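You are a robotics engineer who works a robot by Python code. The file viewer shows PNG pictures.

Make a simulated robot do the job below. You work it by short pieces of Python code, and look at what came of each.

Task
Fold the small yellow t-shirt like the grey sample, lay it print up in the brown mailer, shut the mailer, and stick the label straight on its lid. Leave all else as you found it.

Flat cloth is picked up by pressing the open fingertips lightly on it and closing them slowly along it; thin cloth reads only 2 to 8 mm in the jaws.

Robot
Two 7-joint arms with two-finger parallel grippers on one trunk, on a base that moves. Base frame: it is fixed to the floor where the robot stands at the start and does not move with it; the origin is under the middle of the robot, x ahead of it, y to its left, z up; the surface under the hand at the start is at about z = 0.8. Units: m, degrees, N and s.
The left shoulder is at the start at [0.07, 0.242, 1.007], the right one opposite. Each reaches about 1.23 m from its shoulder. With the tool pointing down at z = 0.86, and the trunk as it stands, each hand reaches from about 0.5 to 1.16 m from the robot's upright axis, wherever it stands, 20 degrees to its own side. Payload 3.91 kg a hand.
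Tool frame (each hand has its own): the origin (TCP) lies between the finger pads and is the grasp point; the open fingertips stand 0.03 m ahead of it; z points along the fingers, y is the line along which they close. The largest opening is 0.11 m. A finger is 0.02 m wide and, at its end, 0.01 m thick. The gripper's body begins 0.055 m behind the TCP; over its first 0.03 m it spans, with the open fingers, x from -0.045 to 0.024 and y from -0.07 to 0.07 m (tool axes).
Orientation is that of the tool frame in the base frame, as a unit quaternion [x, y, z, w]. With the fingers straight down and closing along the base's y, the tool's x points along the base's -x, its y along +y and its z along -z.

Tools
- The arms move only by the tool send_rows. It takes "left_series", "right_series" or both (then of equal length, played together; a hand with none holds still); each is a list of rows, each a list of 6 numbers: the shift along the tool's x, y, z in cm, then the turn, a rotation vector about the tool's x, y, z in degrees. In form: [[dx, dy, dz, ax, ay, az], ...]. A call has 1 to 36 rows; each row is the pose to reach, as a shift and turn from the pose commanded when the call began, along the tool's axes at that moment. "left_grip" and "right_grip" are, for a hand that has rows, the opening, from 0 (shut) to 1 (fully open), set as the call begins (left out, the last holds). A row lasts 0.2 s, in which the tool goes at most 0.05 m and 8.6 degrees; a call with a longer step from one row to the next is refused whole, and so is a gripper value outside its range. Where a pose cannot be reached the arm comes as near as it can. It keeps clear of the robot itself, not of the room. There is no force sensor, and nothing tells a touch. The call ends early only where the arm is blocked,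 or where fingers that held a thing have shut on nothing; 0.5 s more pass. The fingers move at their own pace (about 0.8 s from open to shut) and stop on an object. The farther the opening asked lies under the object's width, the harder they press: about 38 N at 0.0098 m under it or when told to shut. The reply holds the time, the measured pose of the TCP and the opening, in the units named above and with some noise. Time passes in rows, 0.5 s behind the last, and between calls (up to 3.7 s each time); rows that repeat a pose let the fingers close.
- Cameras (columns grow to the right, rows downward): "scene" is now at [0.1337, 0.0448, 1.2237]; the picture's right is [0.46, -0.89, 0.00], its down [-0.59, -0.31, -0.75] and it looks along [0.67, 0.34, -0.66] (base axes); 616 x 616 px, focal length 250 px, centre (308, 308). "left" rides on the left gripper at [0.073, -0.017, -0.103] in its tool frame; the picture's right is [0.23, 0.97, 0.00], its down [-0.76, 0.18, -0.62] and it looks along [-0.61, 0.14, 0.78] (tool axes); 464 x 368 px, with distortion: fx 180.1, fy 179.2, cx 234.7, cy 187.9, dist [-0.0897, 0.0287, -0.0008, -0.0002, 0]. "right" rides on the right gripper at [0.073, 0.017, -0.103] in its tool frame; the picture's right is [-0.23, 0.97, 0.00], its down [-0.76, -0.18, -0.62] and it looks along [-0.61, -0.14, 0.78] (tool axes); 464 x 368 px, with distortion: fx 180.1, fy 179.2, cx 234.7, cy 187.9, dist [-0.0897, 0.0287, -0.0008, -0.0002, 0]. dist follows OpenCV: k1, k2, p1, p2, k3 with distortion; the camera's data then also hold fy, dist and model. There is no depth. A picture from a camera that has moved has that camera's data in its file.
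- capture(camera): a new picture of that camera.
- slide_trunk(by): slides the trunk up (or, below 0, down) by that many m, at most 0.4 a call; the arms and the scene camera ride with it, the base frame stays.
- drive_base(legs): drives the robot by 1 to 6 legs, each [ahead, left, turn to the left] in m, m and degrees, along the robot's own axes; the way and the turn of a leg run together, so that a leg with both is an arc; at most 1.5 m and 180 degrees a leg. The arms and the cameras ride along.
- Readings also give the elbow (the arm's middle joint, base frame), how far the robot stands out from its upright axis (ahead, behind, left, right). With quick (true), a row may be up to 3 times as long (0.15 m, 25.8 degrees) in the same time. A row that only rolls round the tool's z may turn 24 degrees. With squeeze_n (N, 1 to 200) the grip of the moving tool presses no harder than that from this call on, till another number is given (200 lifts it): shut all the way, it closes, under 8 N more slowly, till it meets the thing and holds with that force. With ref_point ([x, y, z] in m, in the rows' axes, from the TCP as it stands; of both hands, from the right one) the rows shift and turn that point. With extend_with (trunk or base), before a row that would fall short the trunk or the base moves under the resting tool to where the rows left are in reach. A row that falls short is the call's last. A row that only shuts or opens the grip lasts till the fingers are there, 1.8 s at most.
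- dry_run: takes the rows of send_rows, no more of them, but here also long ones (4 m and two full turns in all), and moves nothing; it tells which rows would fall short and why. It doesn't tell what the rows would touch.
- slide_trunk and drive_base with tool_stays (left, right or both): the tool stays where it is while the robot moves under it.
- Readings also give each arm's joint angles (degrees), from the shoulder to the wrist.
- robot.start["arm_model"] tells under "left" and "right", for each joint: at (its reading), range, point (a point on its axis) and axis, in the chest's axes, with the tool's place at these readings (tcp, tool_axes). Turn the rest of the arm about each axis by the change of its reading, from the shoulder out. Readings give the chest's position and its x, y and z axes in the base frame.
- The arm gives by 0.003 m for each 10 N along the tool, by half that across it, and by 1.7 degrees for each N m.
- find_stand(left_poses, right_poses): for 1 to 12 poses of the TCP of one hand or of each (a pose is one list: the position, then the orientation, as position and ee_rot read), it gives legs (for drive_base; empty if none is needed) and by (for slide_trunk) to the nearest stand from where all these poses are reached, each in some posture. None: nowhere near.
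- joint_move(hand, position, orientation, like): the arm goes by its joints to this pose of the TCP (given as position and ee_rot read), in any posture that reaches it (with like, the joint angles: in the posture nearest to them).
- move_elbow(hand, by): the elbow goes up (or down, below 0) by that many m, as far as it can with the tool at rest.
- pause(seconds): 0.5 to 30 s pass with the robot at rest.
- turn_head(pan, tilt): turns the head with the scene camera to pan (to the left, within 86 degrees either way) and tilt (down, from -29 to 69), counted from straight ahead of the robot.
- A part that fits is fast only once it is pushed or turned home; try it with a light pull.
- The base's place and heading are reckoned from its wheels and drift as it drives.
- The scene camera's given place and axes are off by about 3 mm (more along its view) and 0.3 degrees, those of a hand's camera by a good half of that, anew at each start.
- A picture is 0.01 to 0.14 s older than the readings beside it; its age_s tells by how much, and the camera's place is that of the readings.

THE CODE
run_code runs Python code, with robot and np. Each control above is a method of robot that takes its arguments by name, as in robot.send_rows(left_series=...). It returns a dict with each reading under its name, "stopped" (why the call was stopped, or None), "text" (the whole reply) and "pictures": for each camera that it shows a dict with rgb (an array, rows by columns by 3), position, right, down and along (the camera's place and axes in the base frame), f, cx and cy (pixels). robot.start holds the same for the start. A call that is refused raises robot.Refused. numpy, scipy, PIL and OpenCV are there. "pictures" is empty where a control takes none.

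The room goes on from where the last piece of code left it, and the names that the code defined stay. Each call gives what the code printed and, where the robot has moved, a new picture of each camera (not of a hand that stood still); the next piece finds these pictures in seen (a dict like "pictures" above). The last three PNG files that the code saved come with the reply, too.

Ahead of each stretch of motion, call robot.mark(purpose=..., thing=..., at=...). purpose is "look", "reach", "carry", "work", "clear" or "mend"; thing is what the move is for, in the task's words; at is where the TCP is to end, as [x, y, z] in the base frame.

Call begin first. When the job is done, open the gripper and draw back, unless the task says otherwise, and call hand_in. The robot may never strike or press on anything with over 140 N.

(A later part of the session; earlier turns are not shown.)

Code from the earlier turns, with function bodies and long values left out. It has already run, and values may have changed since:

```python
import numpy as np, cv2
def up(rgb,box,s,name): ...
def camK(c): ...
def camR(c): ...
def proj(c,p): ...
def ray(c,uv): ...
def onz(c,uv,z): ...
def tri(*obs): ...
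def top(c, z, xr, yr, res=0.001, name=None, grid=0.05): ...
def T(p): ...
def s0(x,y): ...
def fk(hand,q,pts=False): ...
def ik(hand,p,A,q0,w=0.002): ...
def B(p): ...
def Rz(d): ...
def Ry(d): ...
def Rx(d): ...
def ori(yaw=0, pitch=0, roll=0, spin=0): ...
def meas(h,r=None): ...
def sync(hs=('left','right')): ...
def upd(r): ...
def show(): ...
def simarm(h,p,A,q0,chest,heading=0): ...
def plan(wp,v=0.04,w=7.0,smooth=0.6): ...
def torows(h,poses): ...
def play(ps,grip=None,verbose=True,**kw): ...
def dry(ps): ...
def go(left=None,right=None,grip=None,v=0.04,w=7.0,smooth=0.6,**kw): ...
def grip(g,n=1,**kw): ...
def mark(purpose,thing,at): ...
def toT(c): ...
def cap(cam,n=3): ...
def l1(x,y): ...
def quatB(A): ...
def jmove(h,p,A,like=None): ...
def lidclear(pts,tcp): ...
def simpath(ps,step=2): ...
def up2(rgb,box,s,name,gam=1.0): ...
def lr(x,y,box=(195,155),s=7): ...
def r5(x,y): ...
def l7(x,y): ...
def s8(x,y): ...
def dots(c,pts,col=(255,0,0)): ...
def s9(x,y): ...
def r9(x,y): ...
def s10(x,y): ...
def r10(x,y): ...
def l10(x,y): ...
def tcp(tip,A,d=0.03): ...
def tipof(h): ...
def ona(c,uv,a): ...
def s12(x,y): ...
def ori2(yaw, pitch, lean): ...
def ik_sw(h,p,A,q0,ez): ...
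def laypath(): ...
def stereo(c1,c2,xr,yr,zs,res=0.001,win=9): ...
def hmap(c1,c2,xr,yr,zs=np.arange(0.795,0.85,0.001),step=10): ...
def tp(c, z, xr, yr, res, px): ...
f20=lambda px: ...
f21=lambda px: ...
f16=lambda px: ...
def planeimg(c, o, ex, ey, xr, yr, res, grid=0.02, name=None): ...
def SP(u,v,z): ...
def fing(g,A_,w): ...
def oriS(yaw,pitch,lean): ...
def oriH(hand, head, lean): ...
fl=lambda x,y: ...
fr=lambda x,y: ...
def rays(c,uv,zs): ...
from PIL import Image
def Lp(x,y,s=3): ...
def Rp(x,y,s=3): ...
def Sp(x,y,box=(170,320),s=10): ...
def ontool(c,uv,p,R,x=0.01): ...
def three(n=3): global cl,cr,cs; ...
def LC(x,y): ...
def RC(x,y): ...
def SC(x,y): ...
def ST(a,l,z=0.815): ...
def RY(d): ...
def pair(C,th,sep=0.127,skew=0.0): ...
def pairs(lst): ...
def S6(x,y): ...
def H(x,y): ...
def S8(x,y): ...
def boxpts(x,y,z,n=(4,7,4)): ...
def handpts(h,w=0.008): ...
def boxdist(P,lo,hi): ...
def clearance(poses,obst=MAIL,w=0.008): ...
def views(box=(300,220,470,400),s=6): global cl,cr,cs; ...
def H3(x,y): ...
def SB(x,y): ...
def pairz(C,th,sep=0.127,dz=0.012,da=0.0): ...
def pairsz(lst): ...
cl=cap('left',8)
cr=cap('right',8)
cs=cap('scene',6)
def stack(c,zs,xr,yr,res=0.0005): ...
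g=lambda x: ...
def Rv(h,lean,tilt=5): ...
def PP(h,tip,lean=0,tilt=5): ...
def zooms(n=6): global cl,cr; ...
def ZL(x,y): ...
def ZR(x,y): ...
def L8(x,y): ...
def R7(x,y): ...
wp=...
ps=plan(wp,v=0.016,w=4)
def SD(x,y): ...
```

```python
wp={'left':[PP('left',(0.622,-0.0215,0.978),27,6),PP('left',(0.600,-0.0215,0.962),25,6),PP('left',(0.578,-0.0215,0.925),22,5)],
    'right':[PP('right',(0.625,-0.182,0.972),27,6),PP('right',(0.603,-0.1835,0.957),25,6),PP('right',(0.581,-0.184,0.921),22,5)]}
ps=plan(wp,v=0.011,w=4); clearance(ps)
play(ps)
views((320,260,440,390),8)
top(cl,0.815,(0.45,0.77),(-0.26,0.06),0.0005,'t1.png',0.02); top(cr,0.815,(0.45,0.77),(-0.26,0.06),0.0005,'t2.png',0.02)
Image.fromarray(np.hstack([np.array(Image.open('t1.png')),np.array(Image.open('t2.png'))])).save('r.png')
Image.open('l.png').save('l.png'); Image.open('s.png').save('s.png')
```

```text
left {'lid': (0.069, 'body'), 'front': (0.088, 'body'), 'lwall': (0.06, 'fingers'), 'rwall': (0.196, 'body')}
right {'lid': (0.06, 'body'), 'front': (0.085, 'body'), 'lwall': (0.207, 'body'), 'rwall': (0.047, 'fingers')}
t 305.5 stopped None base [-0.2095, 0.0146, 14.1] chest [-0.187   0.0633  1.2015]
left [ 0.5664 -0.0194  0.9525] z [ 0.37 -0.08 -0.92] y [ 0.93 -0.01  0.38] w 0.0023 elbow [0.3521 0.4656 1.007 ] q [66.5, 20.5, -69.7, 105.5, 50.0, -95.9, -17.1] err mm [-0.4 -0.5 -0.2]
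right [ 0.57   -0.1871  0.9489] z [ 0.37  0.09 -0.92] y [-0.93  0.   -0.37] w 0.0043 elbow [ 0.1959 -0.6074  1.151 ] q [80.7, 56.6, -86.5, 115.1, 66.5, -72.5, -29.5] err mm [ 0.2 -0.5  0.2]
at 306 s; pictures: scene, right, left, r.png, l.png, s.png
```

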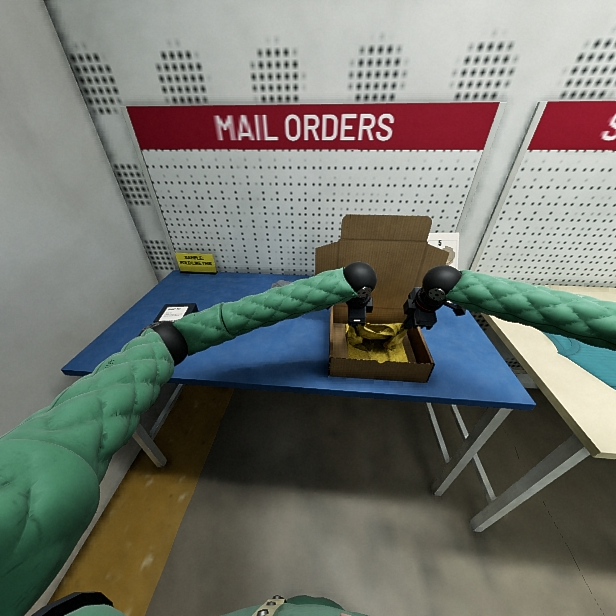

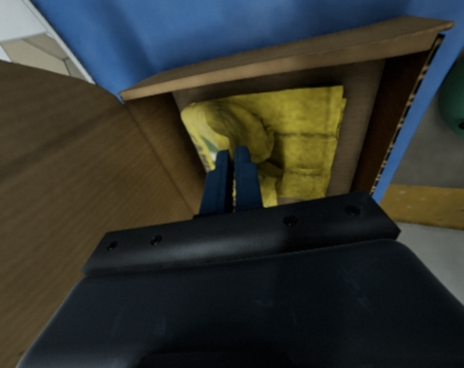

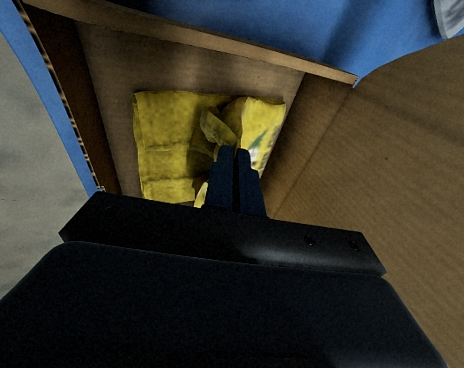

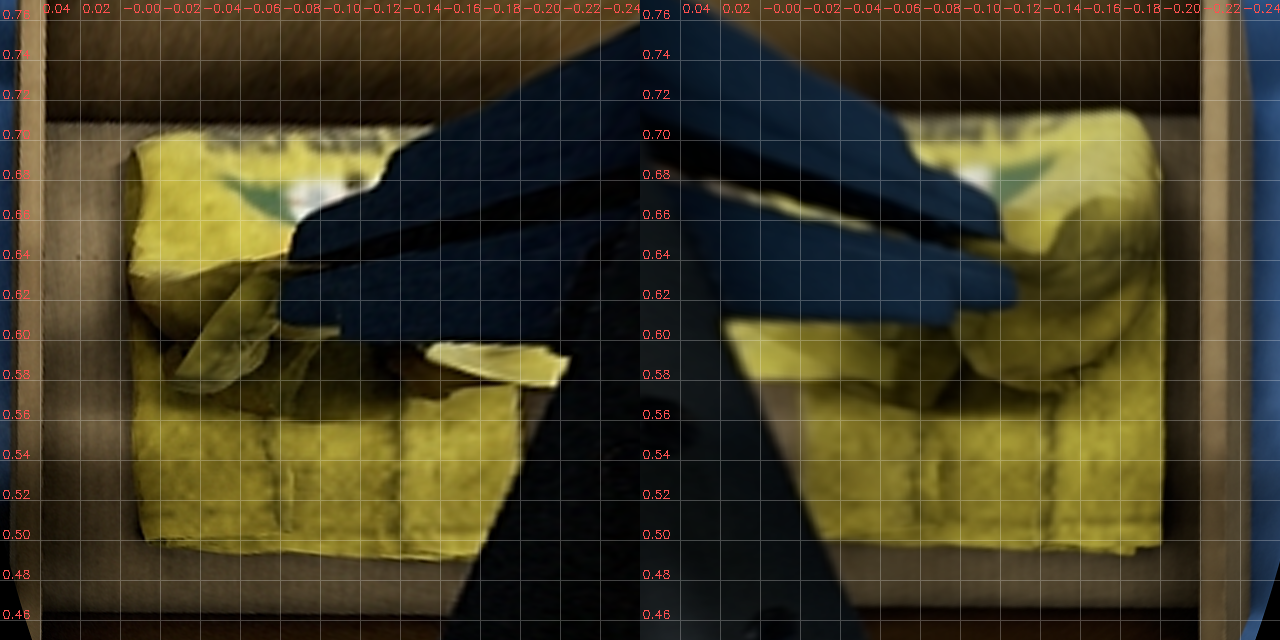

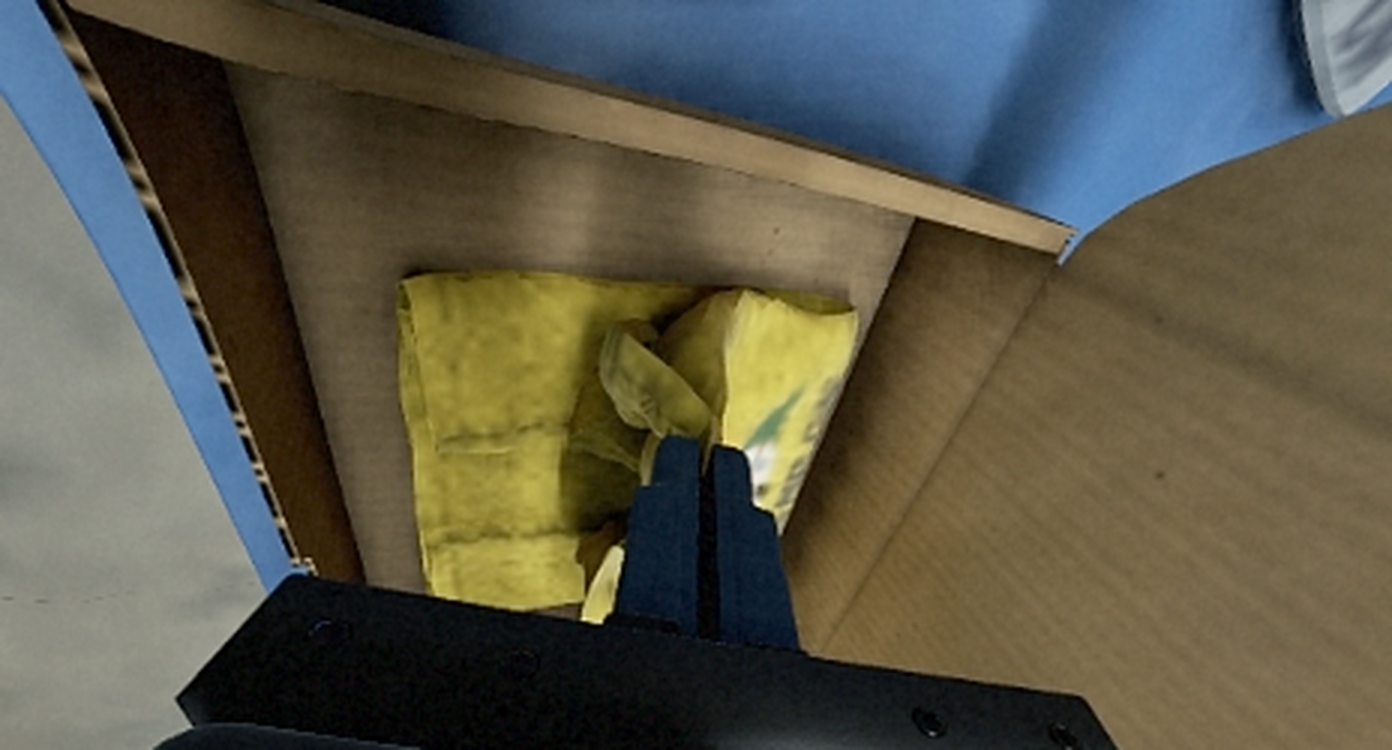

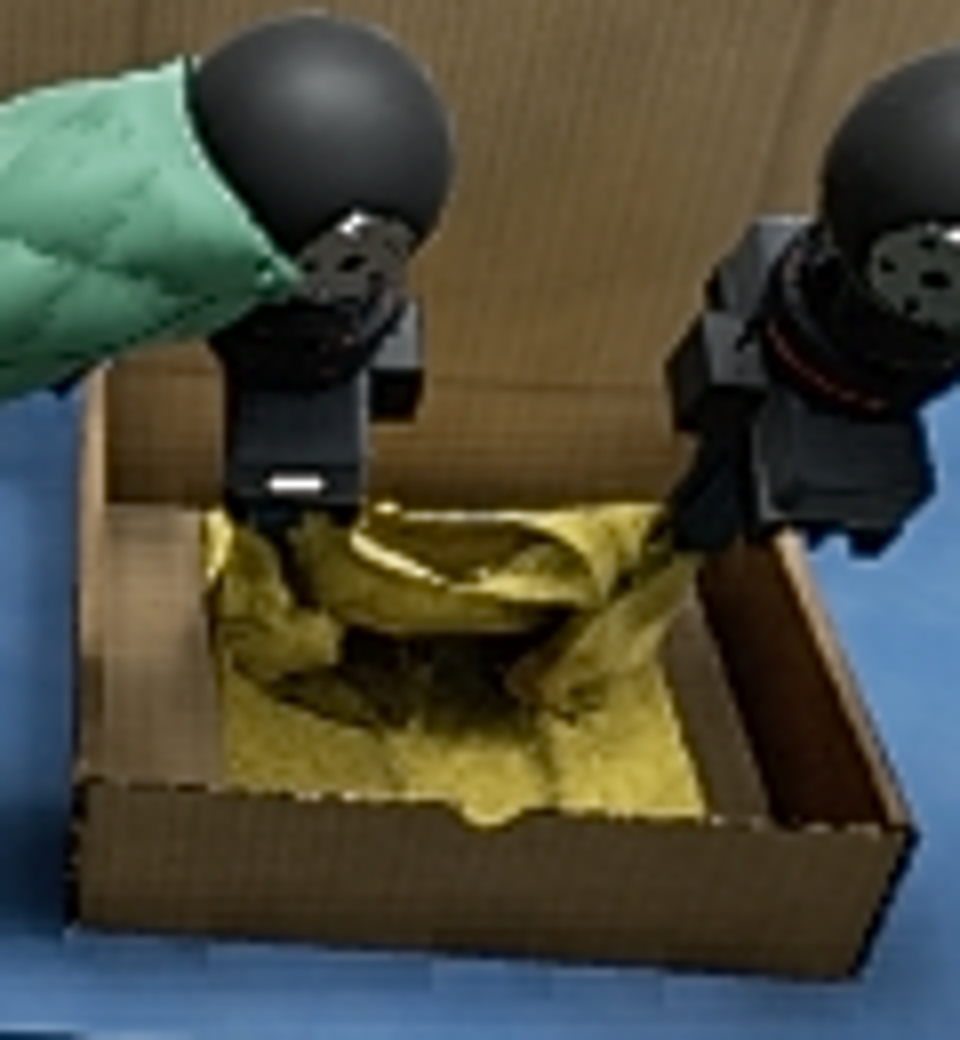

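```python
mark('mend','t-shirt left sleeve (buckled under the top)',PP('left',(0.60,-0.0215,0.96),25,6)[0])
wp={'left':[PP('left',(0.615,-0.028,0.975),28,6),PP('left',(0.668,-0.043,0.99),33,6),PP('left',(0.674,-0.047,0.957),33,6)],
    'right':[PP('right',(0.618,-0.182,0.968),28,6),PP('right',(0.668,-0.178,0.982),33,6),PP('right',(0.674,-0.176,0.952),33,6)]}
ps=plan(wp,v=0.016,w=4,smooth=0.4); clearance(ps)
play(ps)
views((320,260,440,390),8)
```

```text
left {'lid': (0.034, 'body'), 'front': (0.093, 'body'), 'lwall': (0.064, 'fingers'), 'rwall': (0.183, 'body')}
right {'lid': (0.034, 'body'), 'front': (0.09, 'body'), 'lwall': (0.206, 'body'), 'rwall': (0.05, 'fingers')}
t 308.4 stopped None base [-0.2095, 0.0146, 14.1] chest [-0.186   0.0634  1.2004]
left [ 0.6577 -0.0441  0.9823] z [ 0.54 -0.1  -0.84] y [ 0.84 -0.    0.54] w 0.0023 elbow [0.371  0.4341 1.034 ] q [70.1, 17.1, -70.4, 96.2, 42.1, -88.1, -21.6] err mm [-0.1 -0.2  0.3]
right [ 0.6581 -0.1796  0.9776] z [ 0.54  0.11 -0.83] y [-0.84 -0.   -0.55] w 0.004 elbow [ 0.2245 -0.5836  1.154 ] q [81.9, 52.6, -85.7, 107.7, 59.4, -65.7, -31.4] err mm [ 0.3 -0.5  0.6]
at 309 s; pictures: scene, right, left, l.png, r.png, s.png
```

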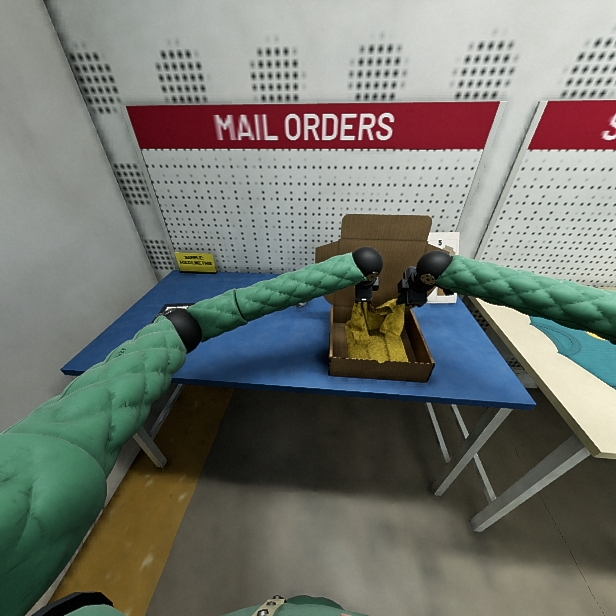

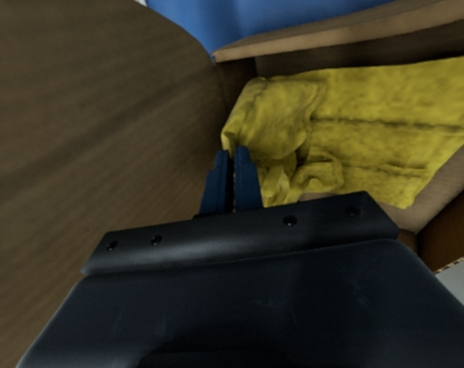

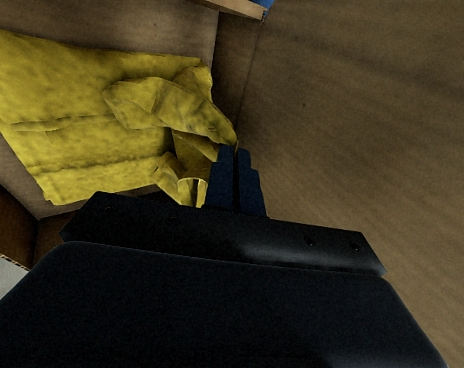

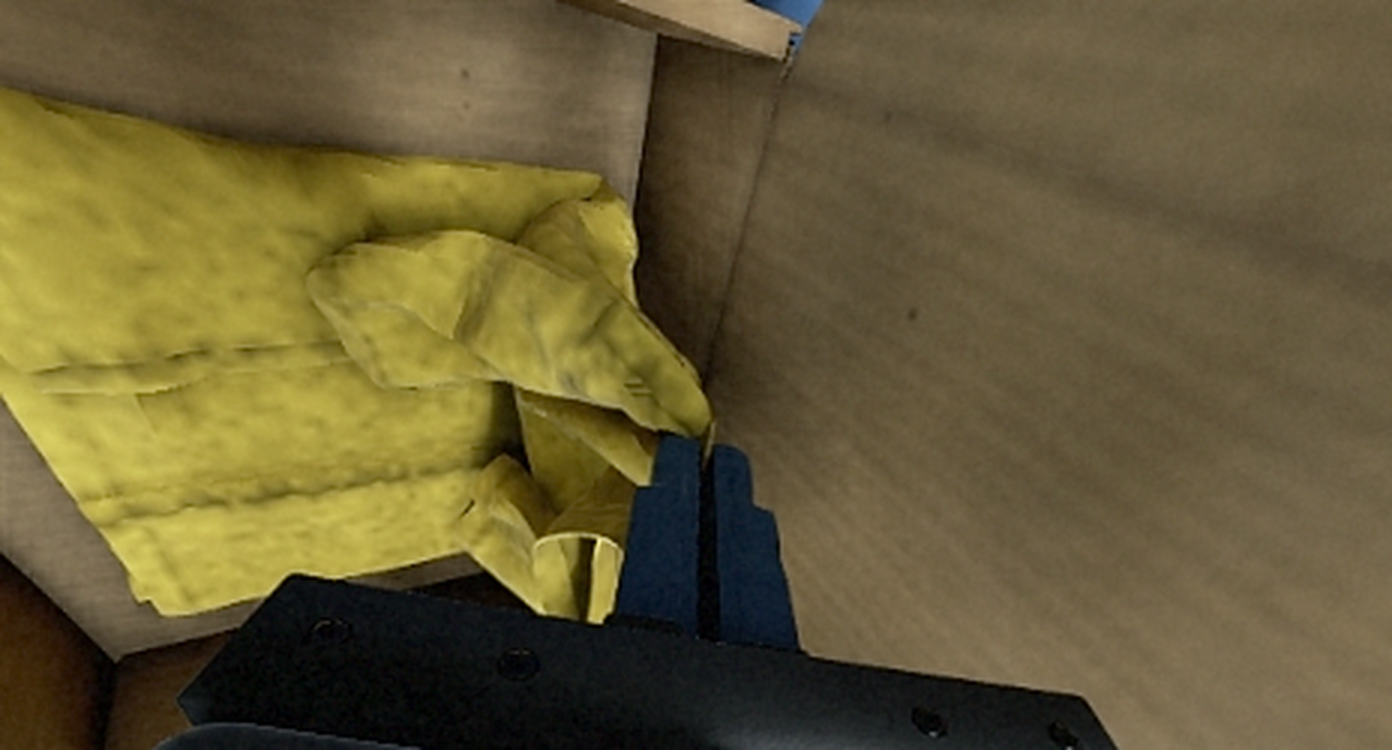

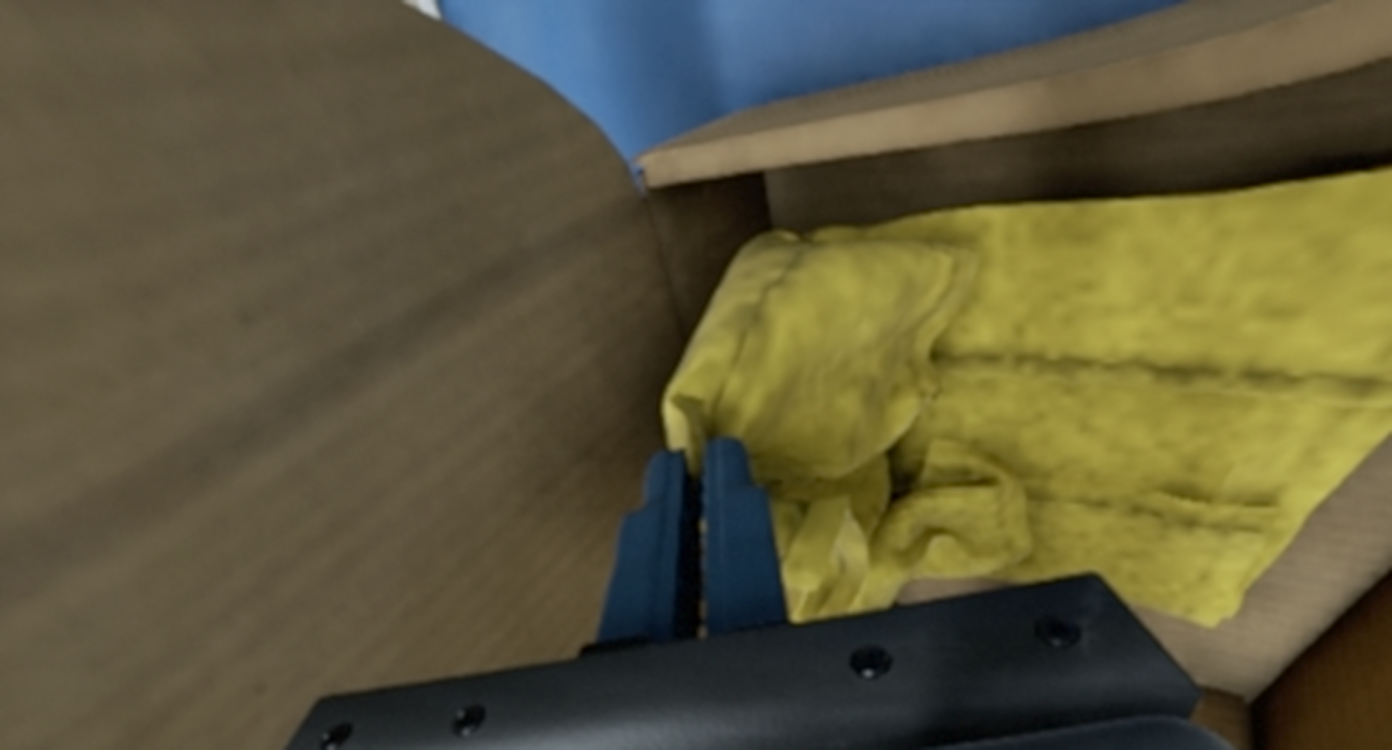

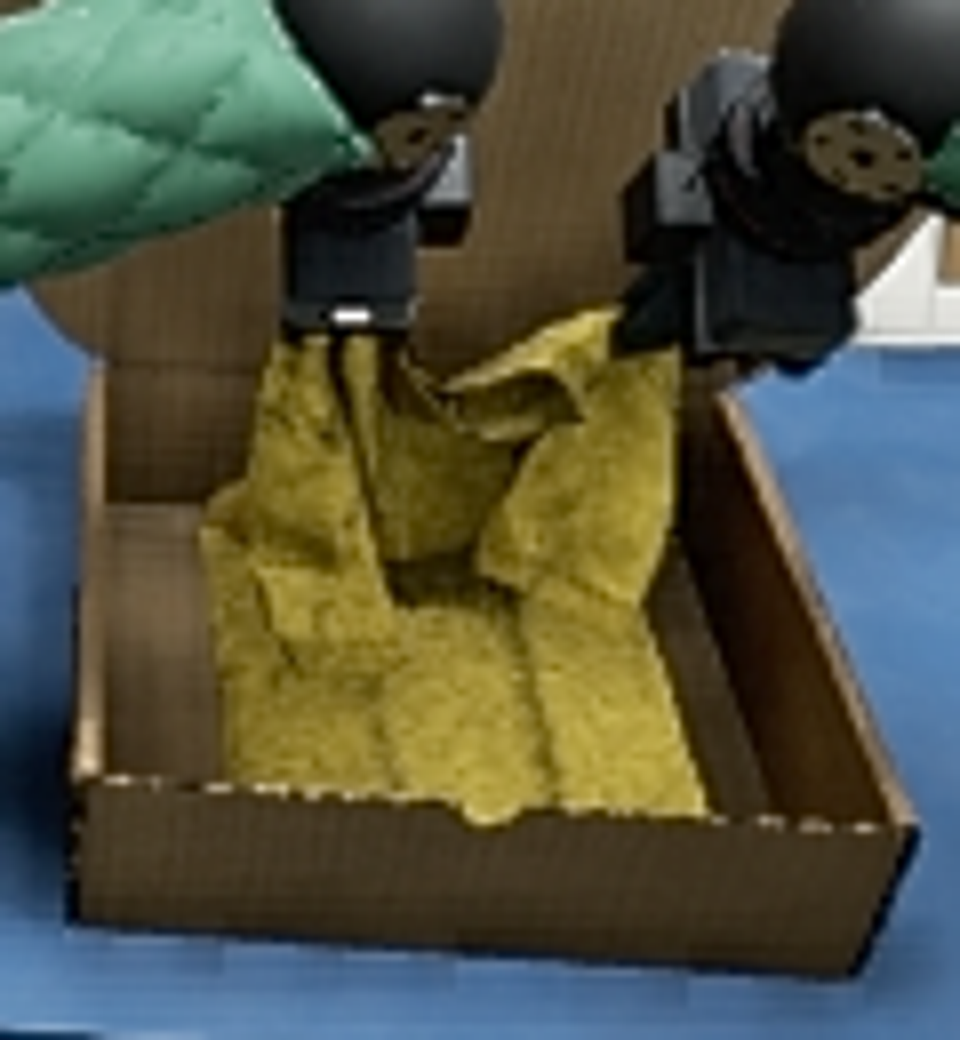

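```python
mark('work','t-shirt top half (fold it down onto the hem)',PP('left',(0.517,-0.0215,0.83),6,4)[0])
wp={'left':[PP('left',(0.645,-0.042,0.978),30,6),PP('left',(0.600,-0.032,0.965),25,6),PP('left',(0.574,-0.027,0.925),22,5),PP('left',(0.553,-0.024,0.887),17,5)],
    'right':[PP('right',(0.646,-0.175,0.972),30,6),PP('right',(0.603,-0.177,0.959),25,6),PP('right',(0.577,-0.180,0.921),22,5),PP('right',(0.557,-0.183,0.884),17,5)]}
ps=plan(wp,v=0.013,w=4,smooth=0.4); clearance(ps)
play(ps)
views((320,260,440,390),8)
top(cl,0.82,(0.45,0.77),(-0.26,0.06),0.0005,'t1.png',0.02); top(cr,0.82,(0.45,0.77),(-0.26,0.06),0.0005,'t2.png',0.02)
Image.fromarray(np.hstack([np.array(Image.open('t1.png')),np.array(Image.open('t2.png'))])).save('r.png')
Image.open('l.png').save('l.png'); Image.open('s.png').save('s.png')
```

```text
left {'lid': (0.037, 'body'), 'front': (0.058, 'body'), 'lwall': (0.053, 'fingers'), 'rwall': (0.182, 'body')}
right {'lid': (0.037, 'body'), 'front': (0.055, 'body'), 'lwall': (0.195, 'body'), 'rwall': (0.038, 'fingers')}
t 312.0 stopped None base [-0.2095, 0.0146, 14.1] chest [-0.1873  0.0635  1.202 ]
left [ 0.5436 -0.0213  0.9156] z [ 0.29 -0.09 -0.95] y [0.96 0.   0.29] w 0.0023 elbow [0.3414 0.4642 0.983 ] q [63.6, 20.4, -69.9, 105.6, 52.1, -96.3, -15.8] err mm [-0.7  0.   0. ]
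right [ 0.5478 -0.1855  0.9126] z [ 0.29  0.09 -0.95] y [-0.96 -0.   -0.29] w 0.004 elbow [ 0.1939 -0.6069  1.14  ] q [78.8, 56.5, -87.8, 115.4, 68.4, -73.1, -29.5] err mm [-0.5  0.1  0. ]
at 312 s; pictures: scene, right, left, r.png, l.png, s.png
```

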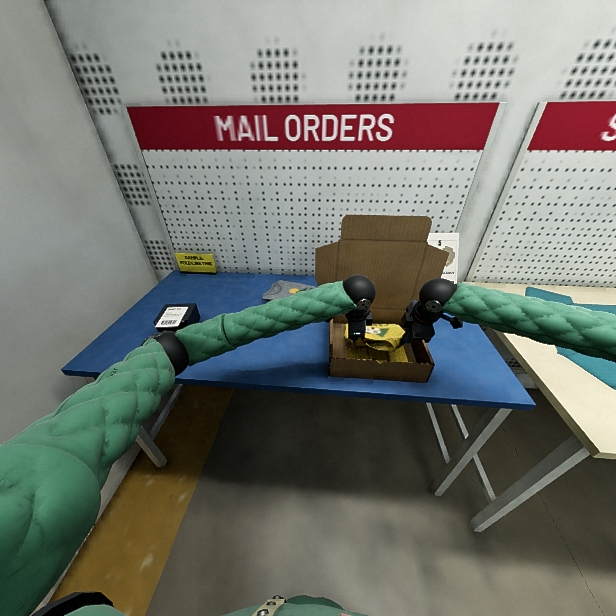

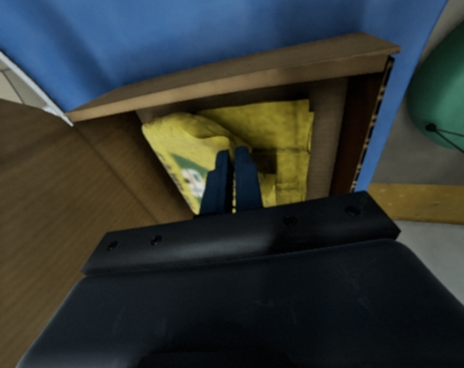

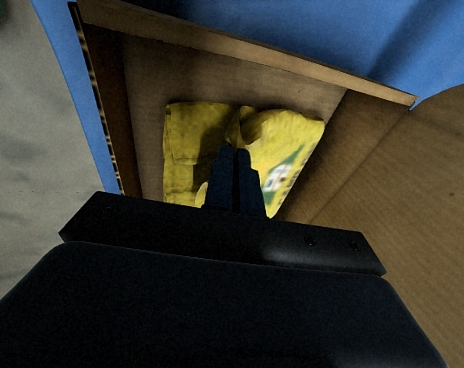

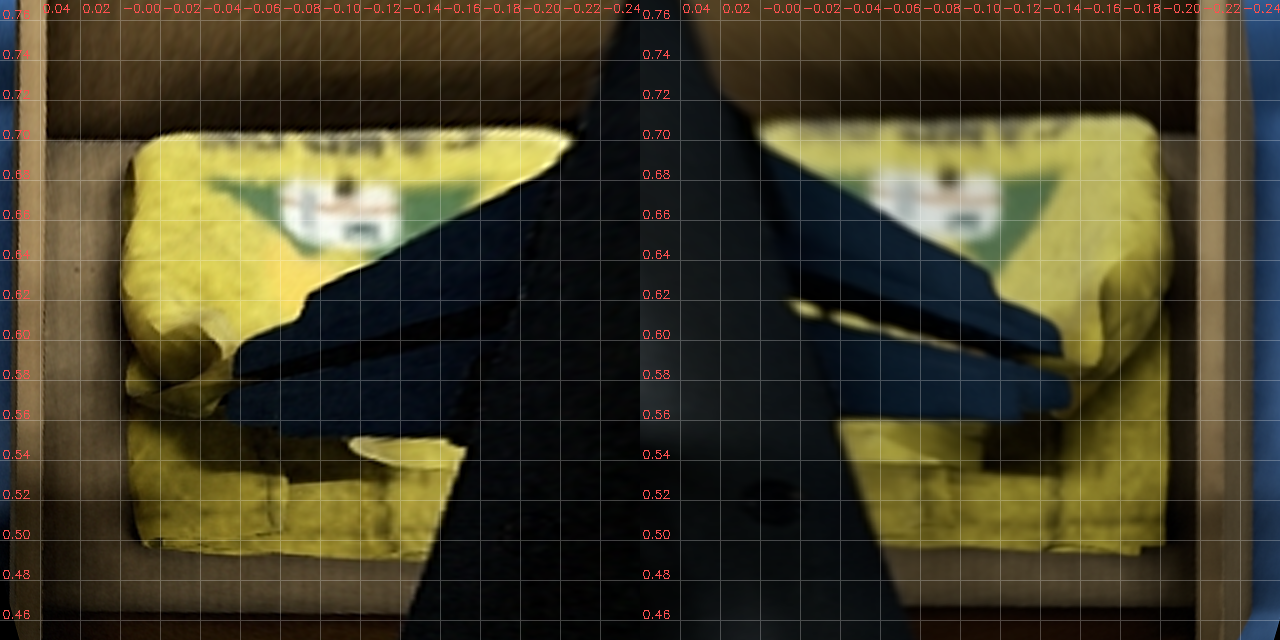

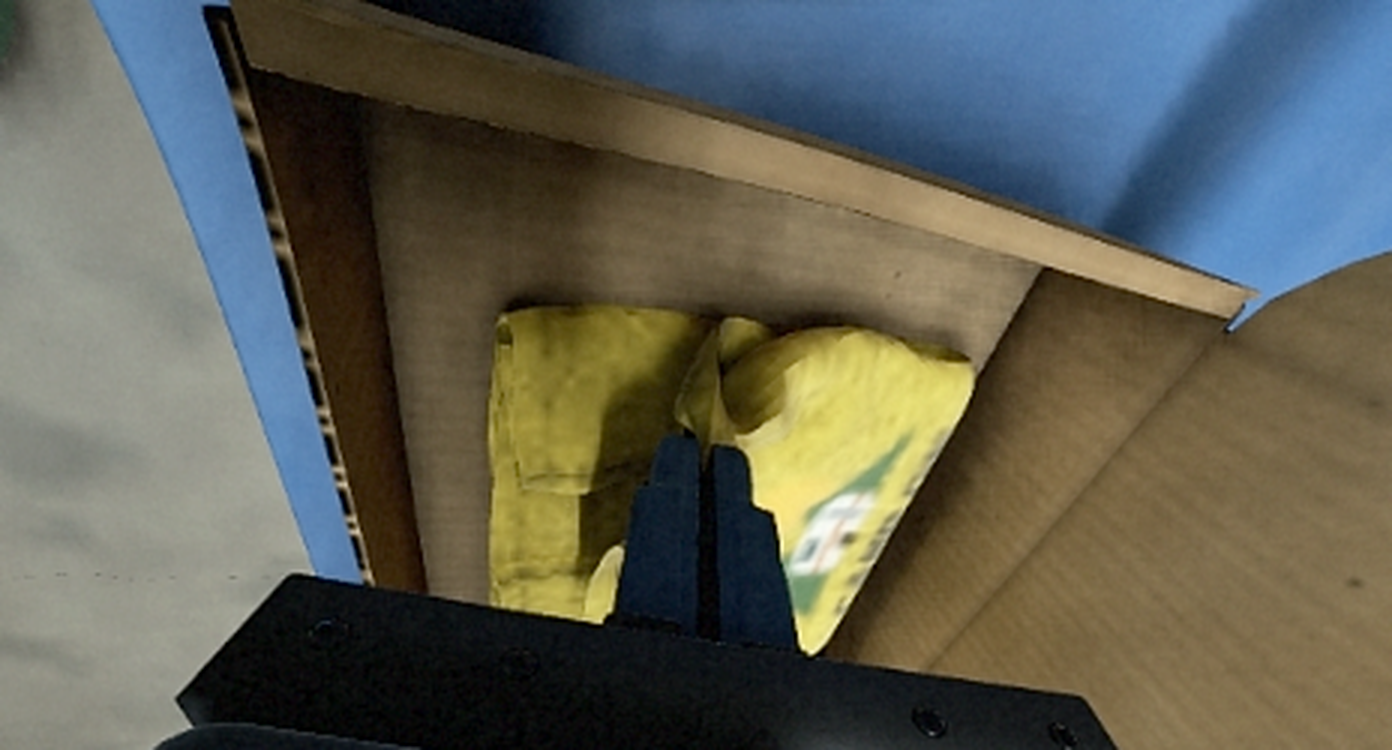

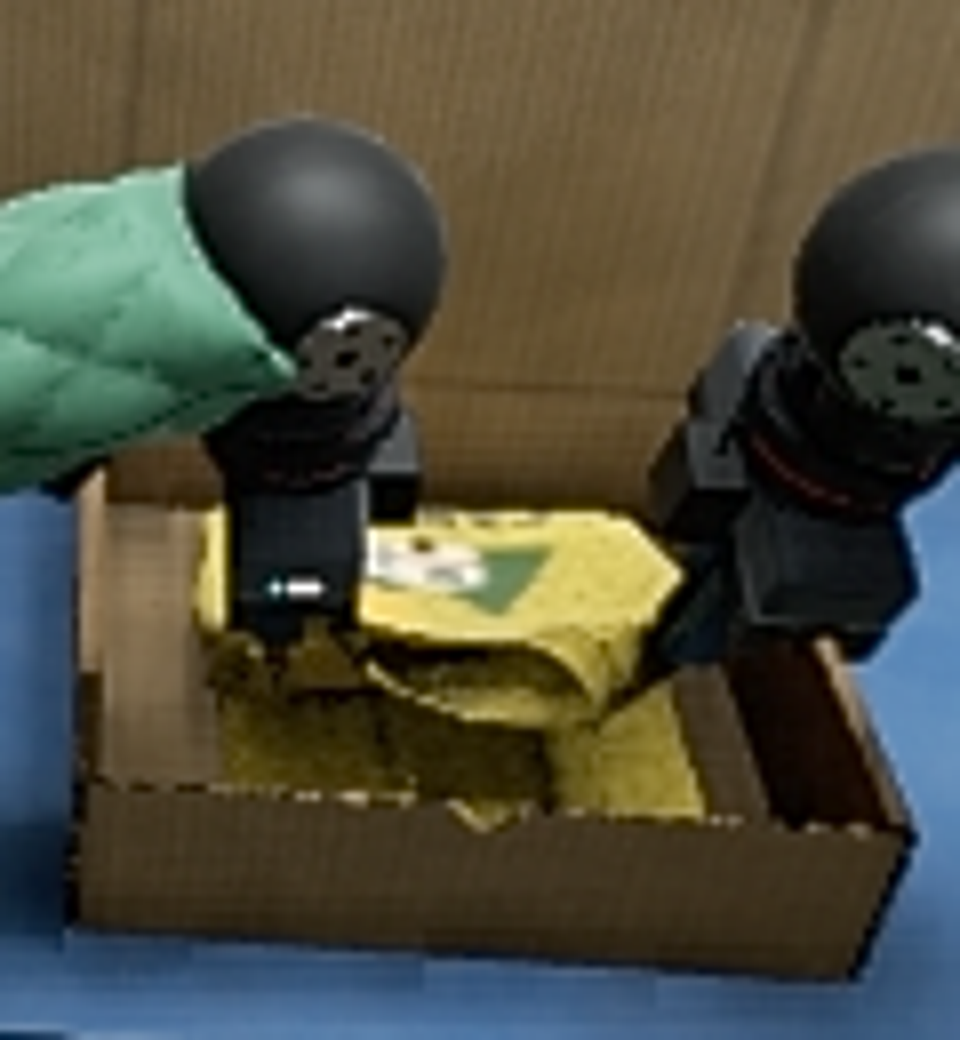

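```python
wp={'left':[PP('left',(0.532,-0.023,0.886),15,5),PP('left',(0.519,-0.022,0.862),9,4)],
    'right':[PP('right',(0.535,-0.184,0.883),15,5),PP('right',(0.523,-0.185,0.860),9,4)]}
ps=plan(wp,v=0.008,w=4,smooth=0.4); clearance(ps)
play(ps)
def rect2(z=0.822):
    top(cl,z,(0.45,0.77),(-0.26,0.06),0.0005,'t1.png',0.02); top(cr,z,(0.45,0.77),(-0.26,0.06),0.0005,'t2.png',0.02)
    Image.fromarray(np.hstack([np.array(Image.open('t1.png')),np.array(Image.open('t2.png'))])).save('t.png')
views((320,260,440,390),8); rect2()
for f in ('l.png','r.png','t.png'): Image.open(f).save(f)
```

```text
left {'lid': (0.129, 'body'), 'front': (0.026, 'fingers'), 'lwall': (0.048, 'fingers'), 'rwall': (0.179, 'body')}
right {'lid': (0.125, 'body'), 'front': (0.03, 'fingers'), 'lwall': (0.193, 'body'), 'rwall': (0.033, 'fingers')}
t 313.8 stopped None base [-0.2095, 0.0146, 14.0] chest [-0.1872  0.0636  1.202 ]
left [ 0.514  -0.0197  0.8919] z [ 0.16 -0.07 -0.98] y [ 0.99 -0.    0.16] w 0.0023 elbow [0.3346 0.4618 0.966 ] q [61.5, 20.1, -69.5, 105.7, 57.4, -99.3, -14.9] err mm [-0.3  0.2  0.3]
right [ 0.5181 -0.1872  0.8897] z [ 0.16  0.07 -0.99] y [-0.99 -0.   -0.16] w 0.004 elbow [ 0.193  -0.6067  1.133 ] q [77.6, 56.5, -88.3, 115.5, 73.8, -76.9, -30.0] err mm [-0.2 -0.1  0.1]
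at 314 s; pictures: scene, right, left, l.png, r.png, t.png
```

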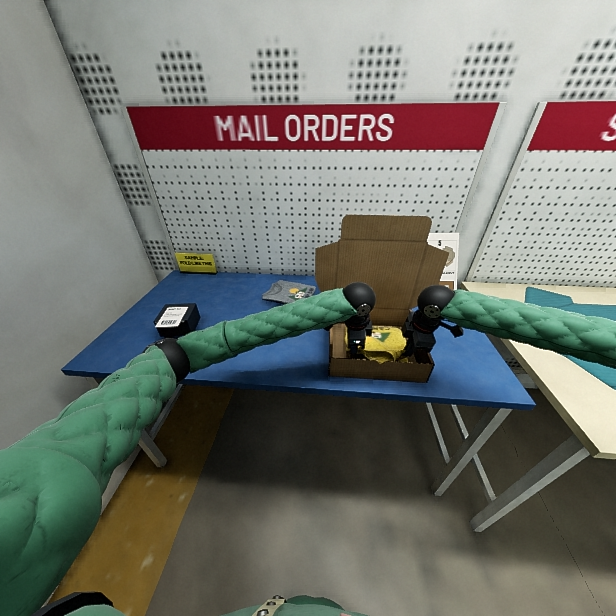

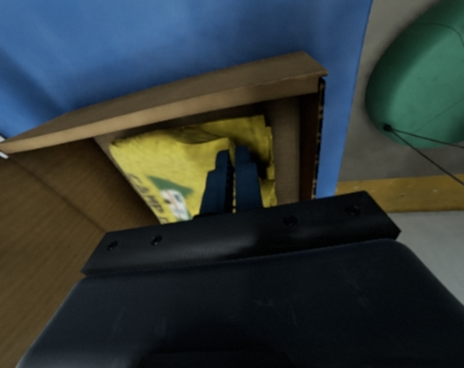

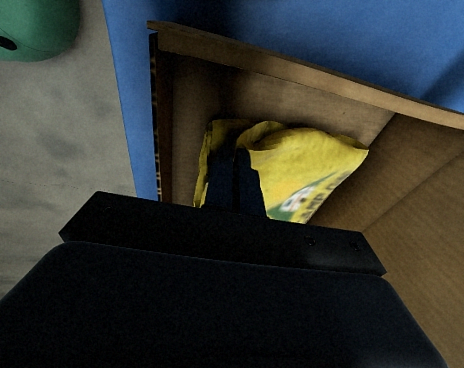

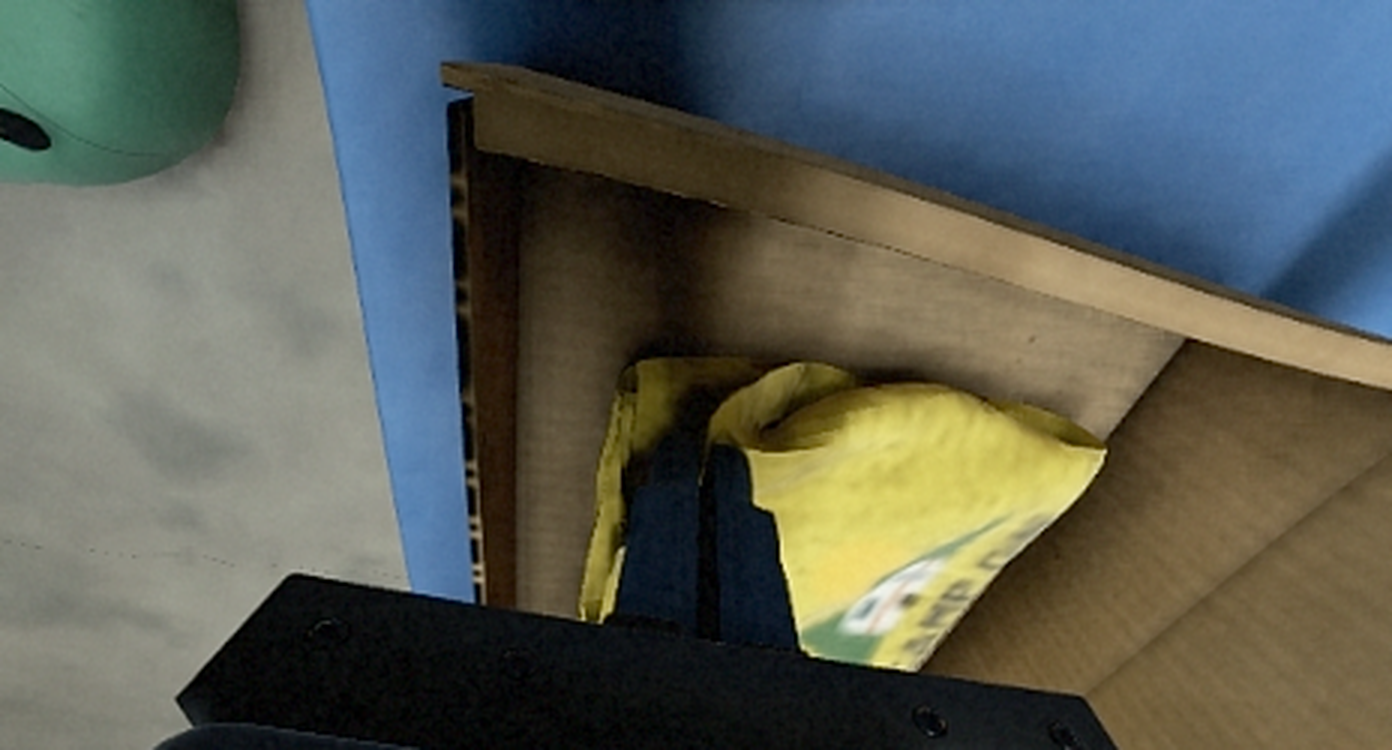

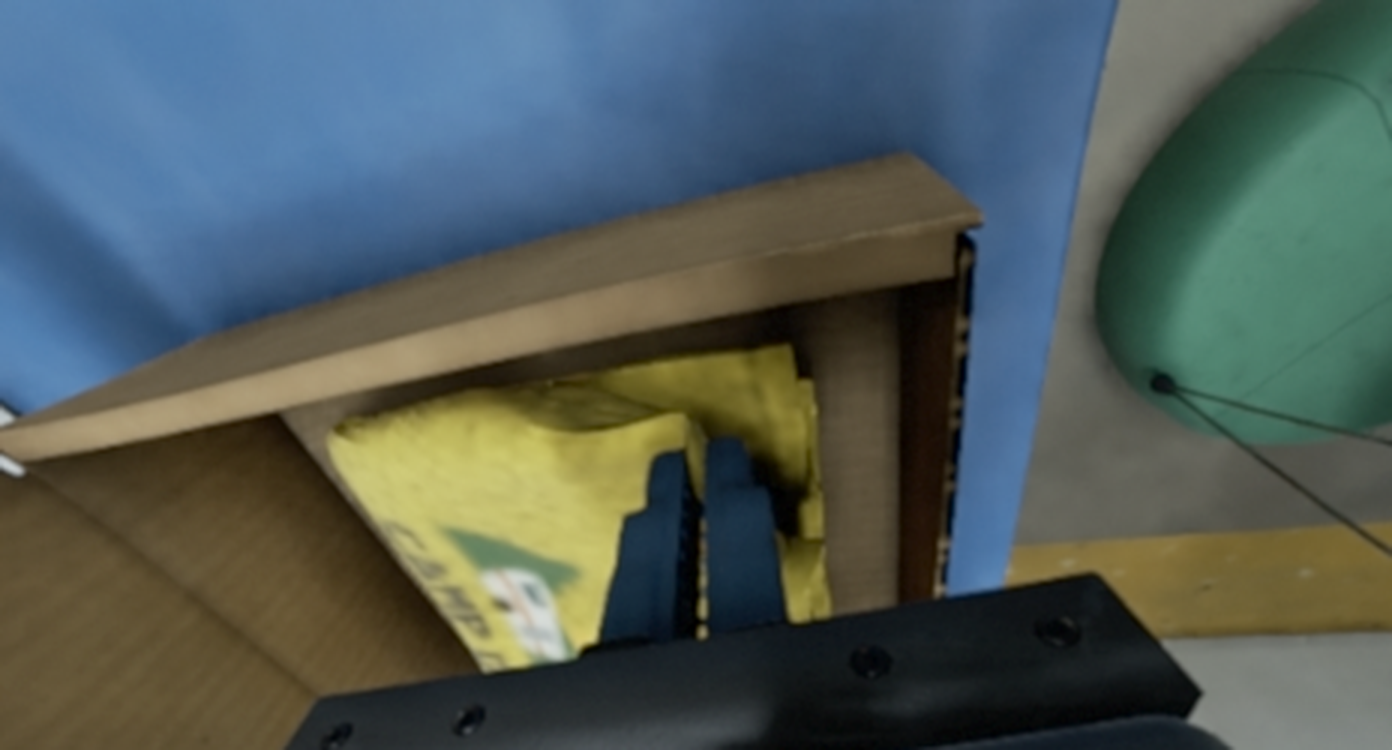

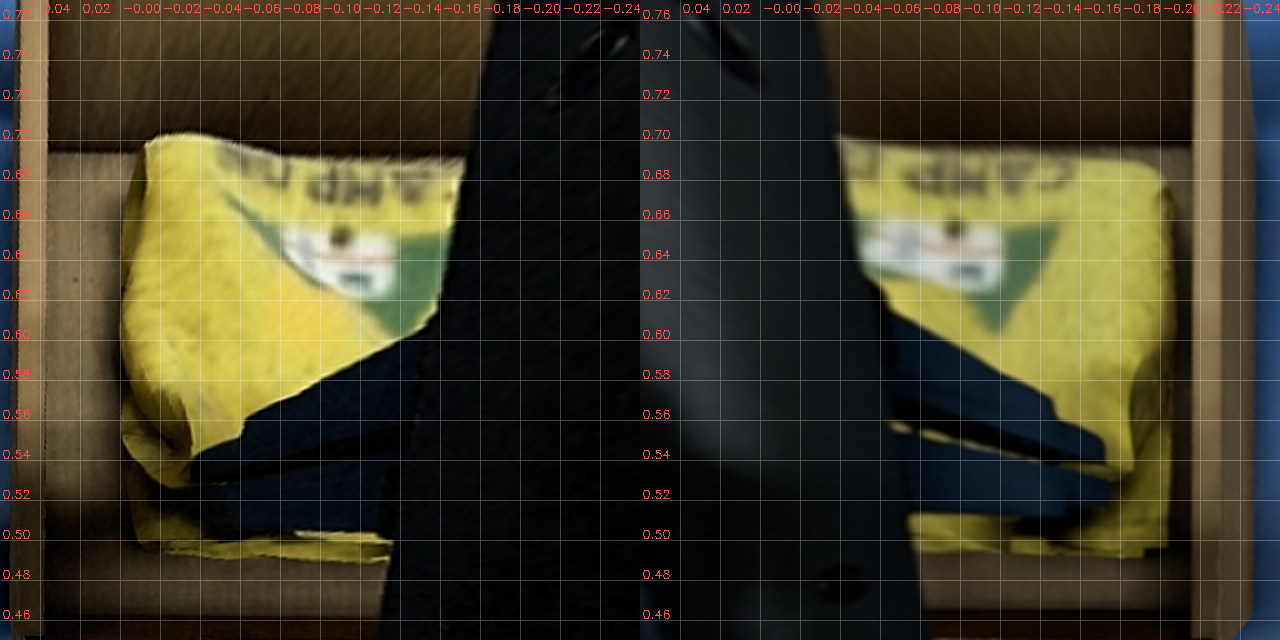

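```python
wp={'left':[PP('left',(0.513,-0.021,0.833),3,4)],'right':[PP('right',(0.518,-0.186,0.829),3,4)]}
ps=plan(wp,v=0.009,w=4); clearance(ps,w=0.02)
play(ps,verbose=False)
mark('clear','t-shirt in the mailer',PP('left',(0.53,-0.01,0.93),5,10)[0])
wp={'left':[PP('left',(0.512,-0.021,0.835),3,4)],'right':[PP('right',(0.517,-0.186,0.831),3,4)]}
play(plan(wp,v=0.0008,w=4),grip={'left':0.17,'right':0.17},verbose=False)
wp={'left':[PP('left',(0.506,-0.019,0.865),3,5),PP('left',(0.53,0.0,0.94),5,10)],'right':[PP('right',(0.511,-0.188,0.861),3,5),PP('right',(0.53,-0.2,0.94),5,10)]}
ps=plan(wp,v=0.02,w=4); clearance(ps,w=0.02)
play(ps)
views((320,260,440,390),8); rect2(0.826)
for f in ('l.png','s.png','t.png'): Image.open(f).save(f)
```

```text
left {'lid': (0.143, 'body'), 'front': (0.016, 'fingers'), 'lwall': (0.041, 'body'), 'rwall': (0.175, 'body')}
right {'lid': (0.138, 'body'), 'front': (0.021, 'fingers'), 'lwall': (0.189, 'body'), 'rwall': (0.027, 'body')}
left {'lid': (0.129, 'body'), 'front': (0.013, 'fingers'), 'lwall': (0.042, 'fingers'), 'rwall': (0.177, 'body')}
right {'lid': (0.129, 'body'), 'front': (0.018, 'fingers'), 'lwall': (0.191, 'body'), 'rwall': (0.029, 'fingers')}
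t 319.3 stopped None base [-0.2095, 0.0145, 14.0] chest [-0.187   0.0635  1.2016]
left [0.5276 0.0047 0.9689] z [ 0.08 -0.17 -0.98] y [ 1.   -0.    0.08] w 0.0185 elbow [0.3392 0.4802 0.9879] q [63.5, 21.9, -62.1, 106.1, 67.2, -101.0, -17.1] err mm [ 0.2 -0.5 -0.5]
right [ 0.5273 -0.2058  0.969 ] z [ 0.09  0.18 -0.98] y [-1.   -0.   -0.09] w 0.0191 elbow [ 0.1782 -0.6205  1.162 ] q [81.9, 58.9, -84.3, 113.6, 86.8, -79.2, -36.2] err mm [-0.1 -0.6 -0.4]
at 319 s; pictures: scene, right, left, l.png, s.png, t.png
```

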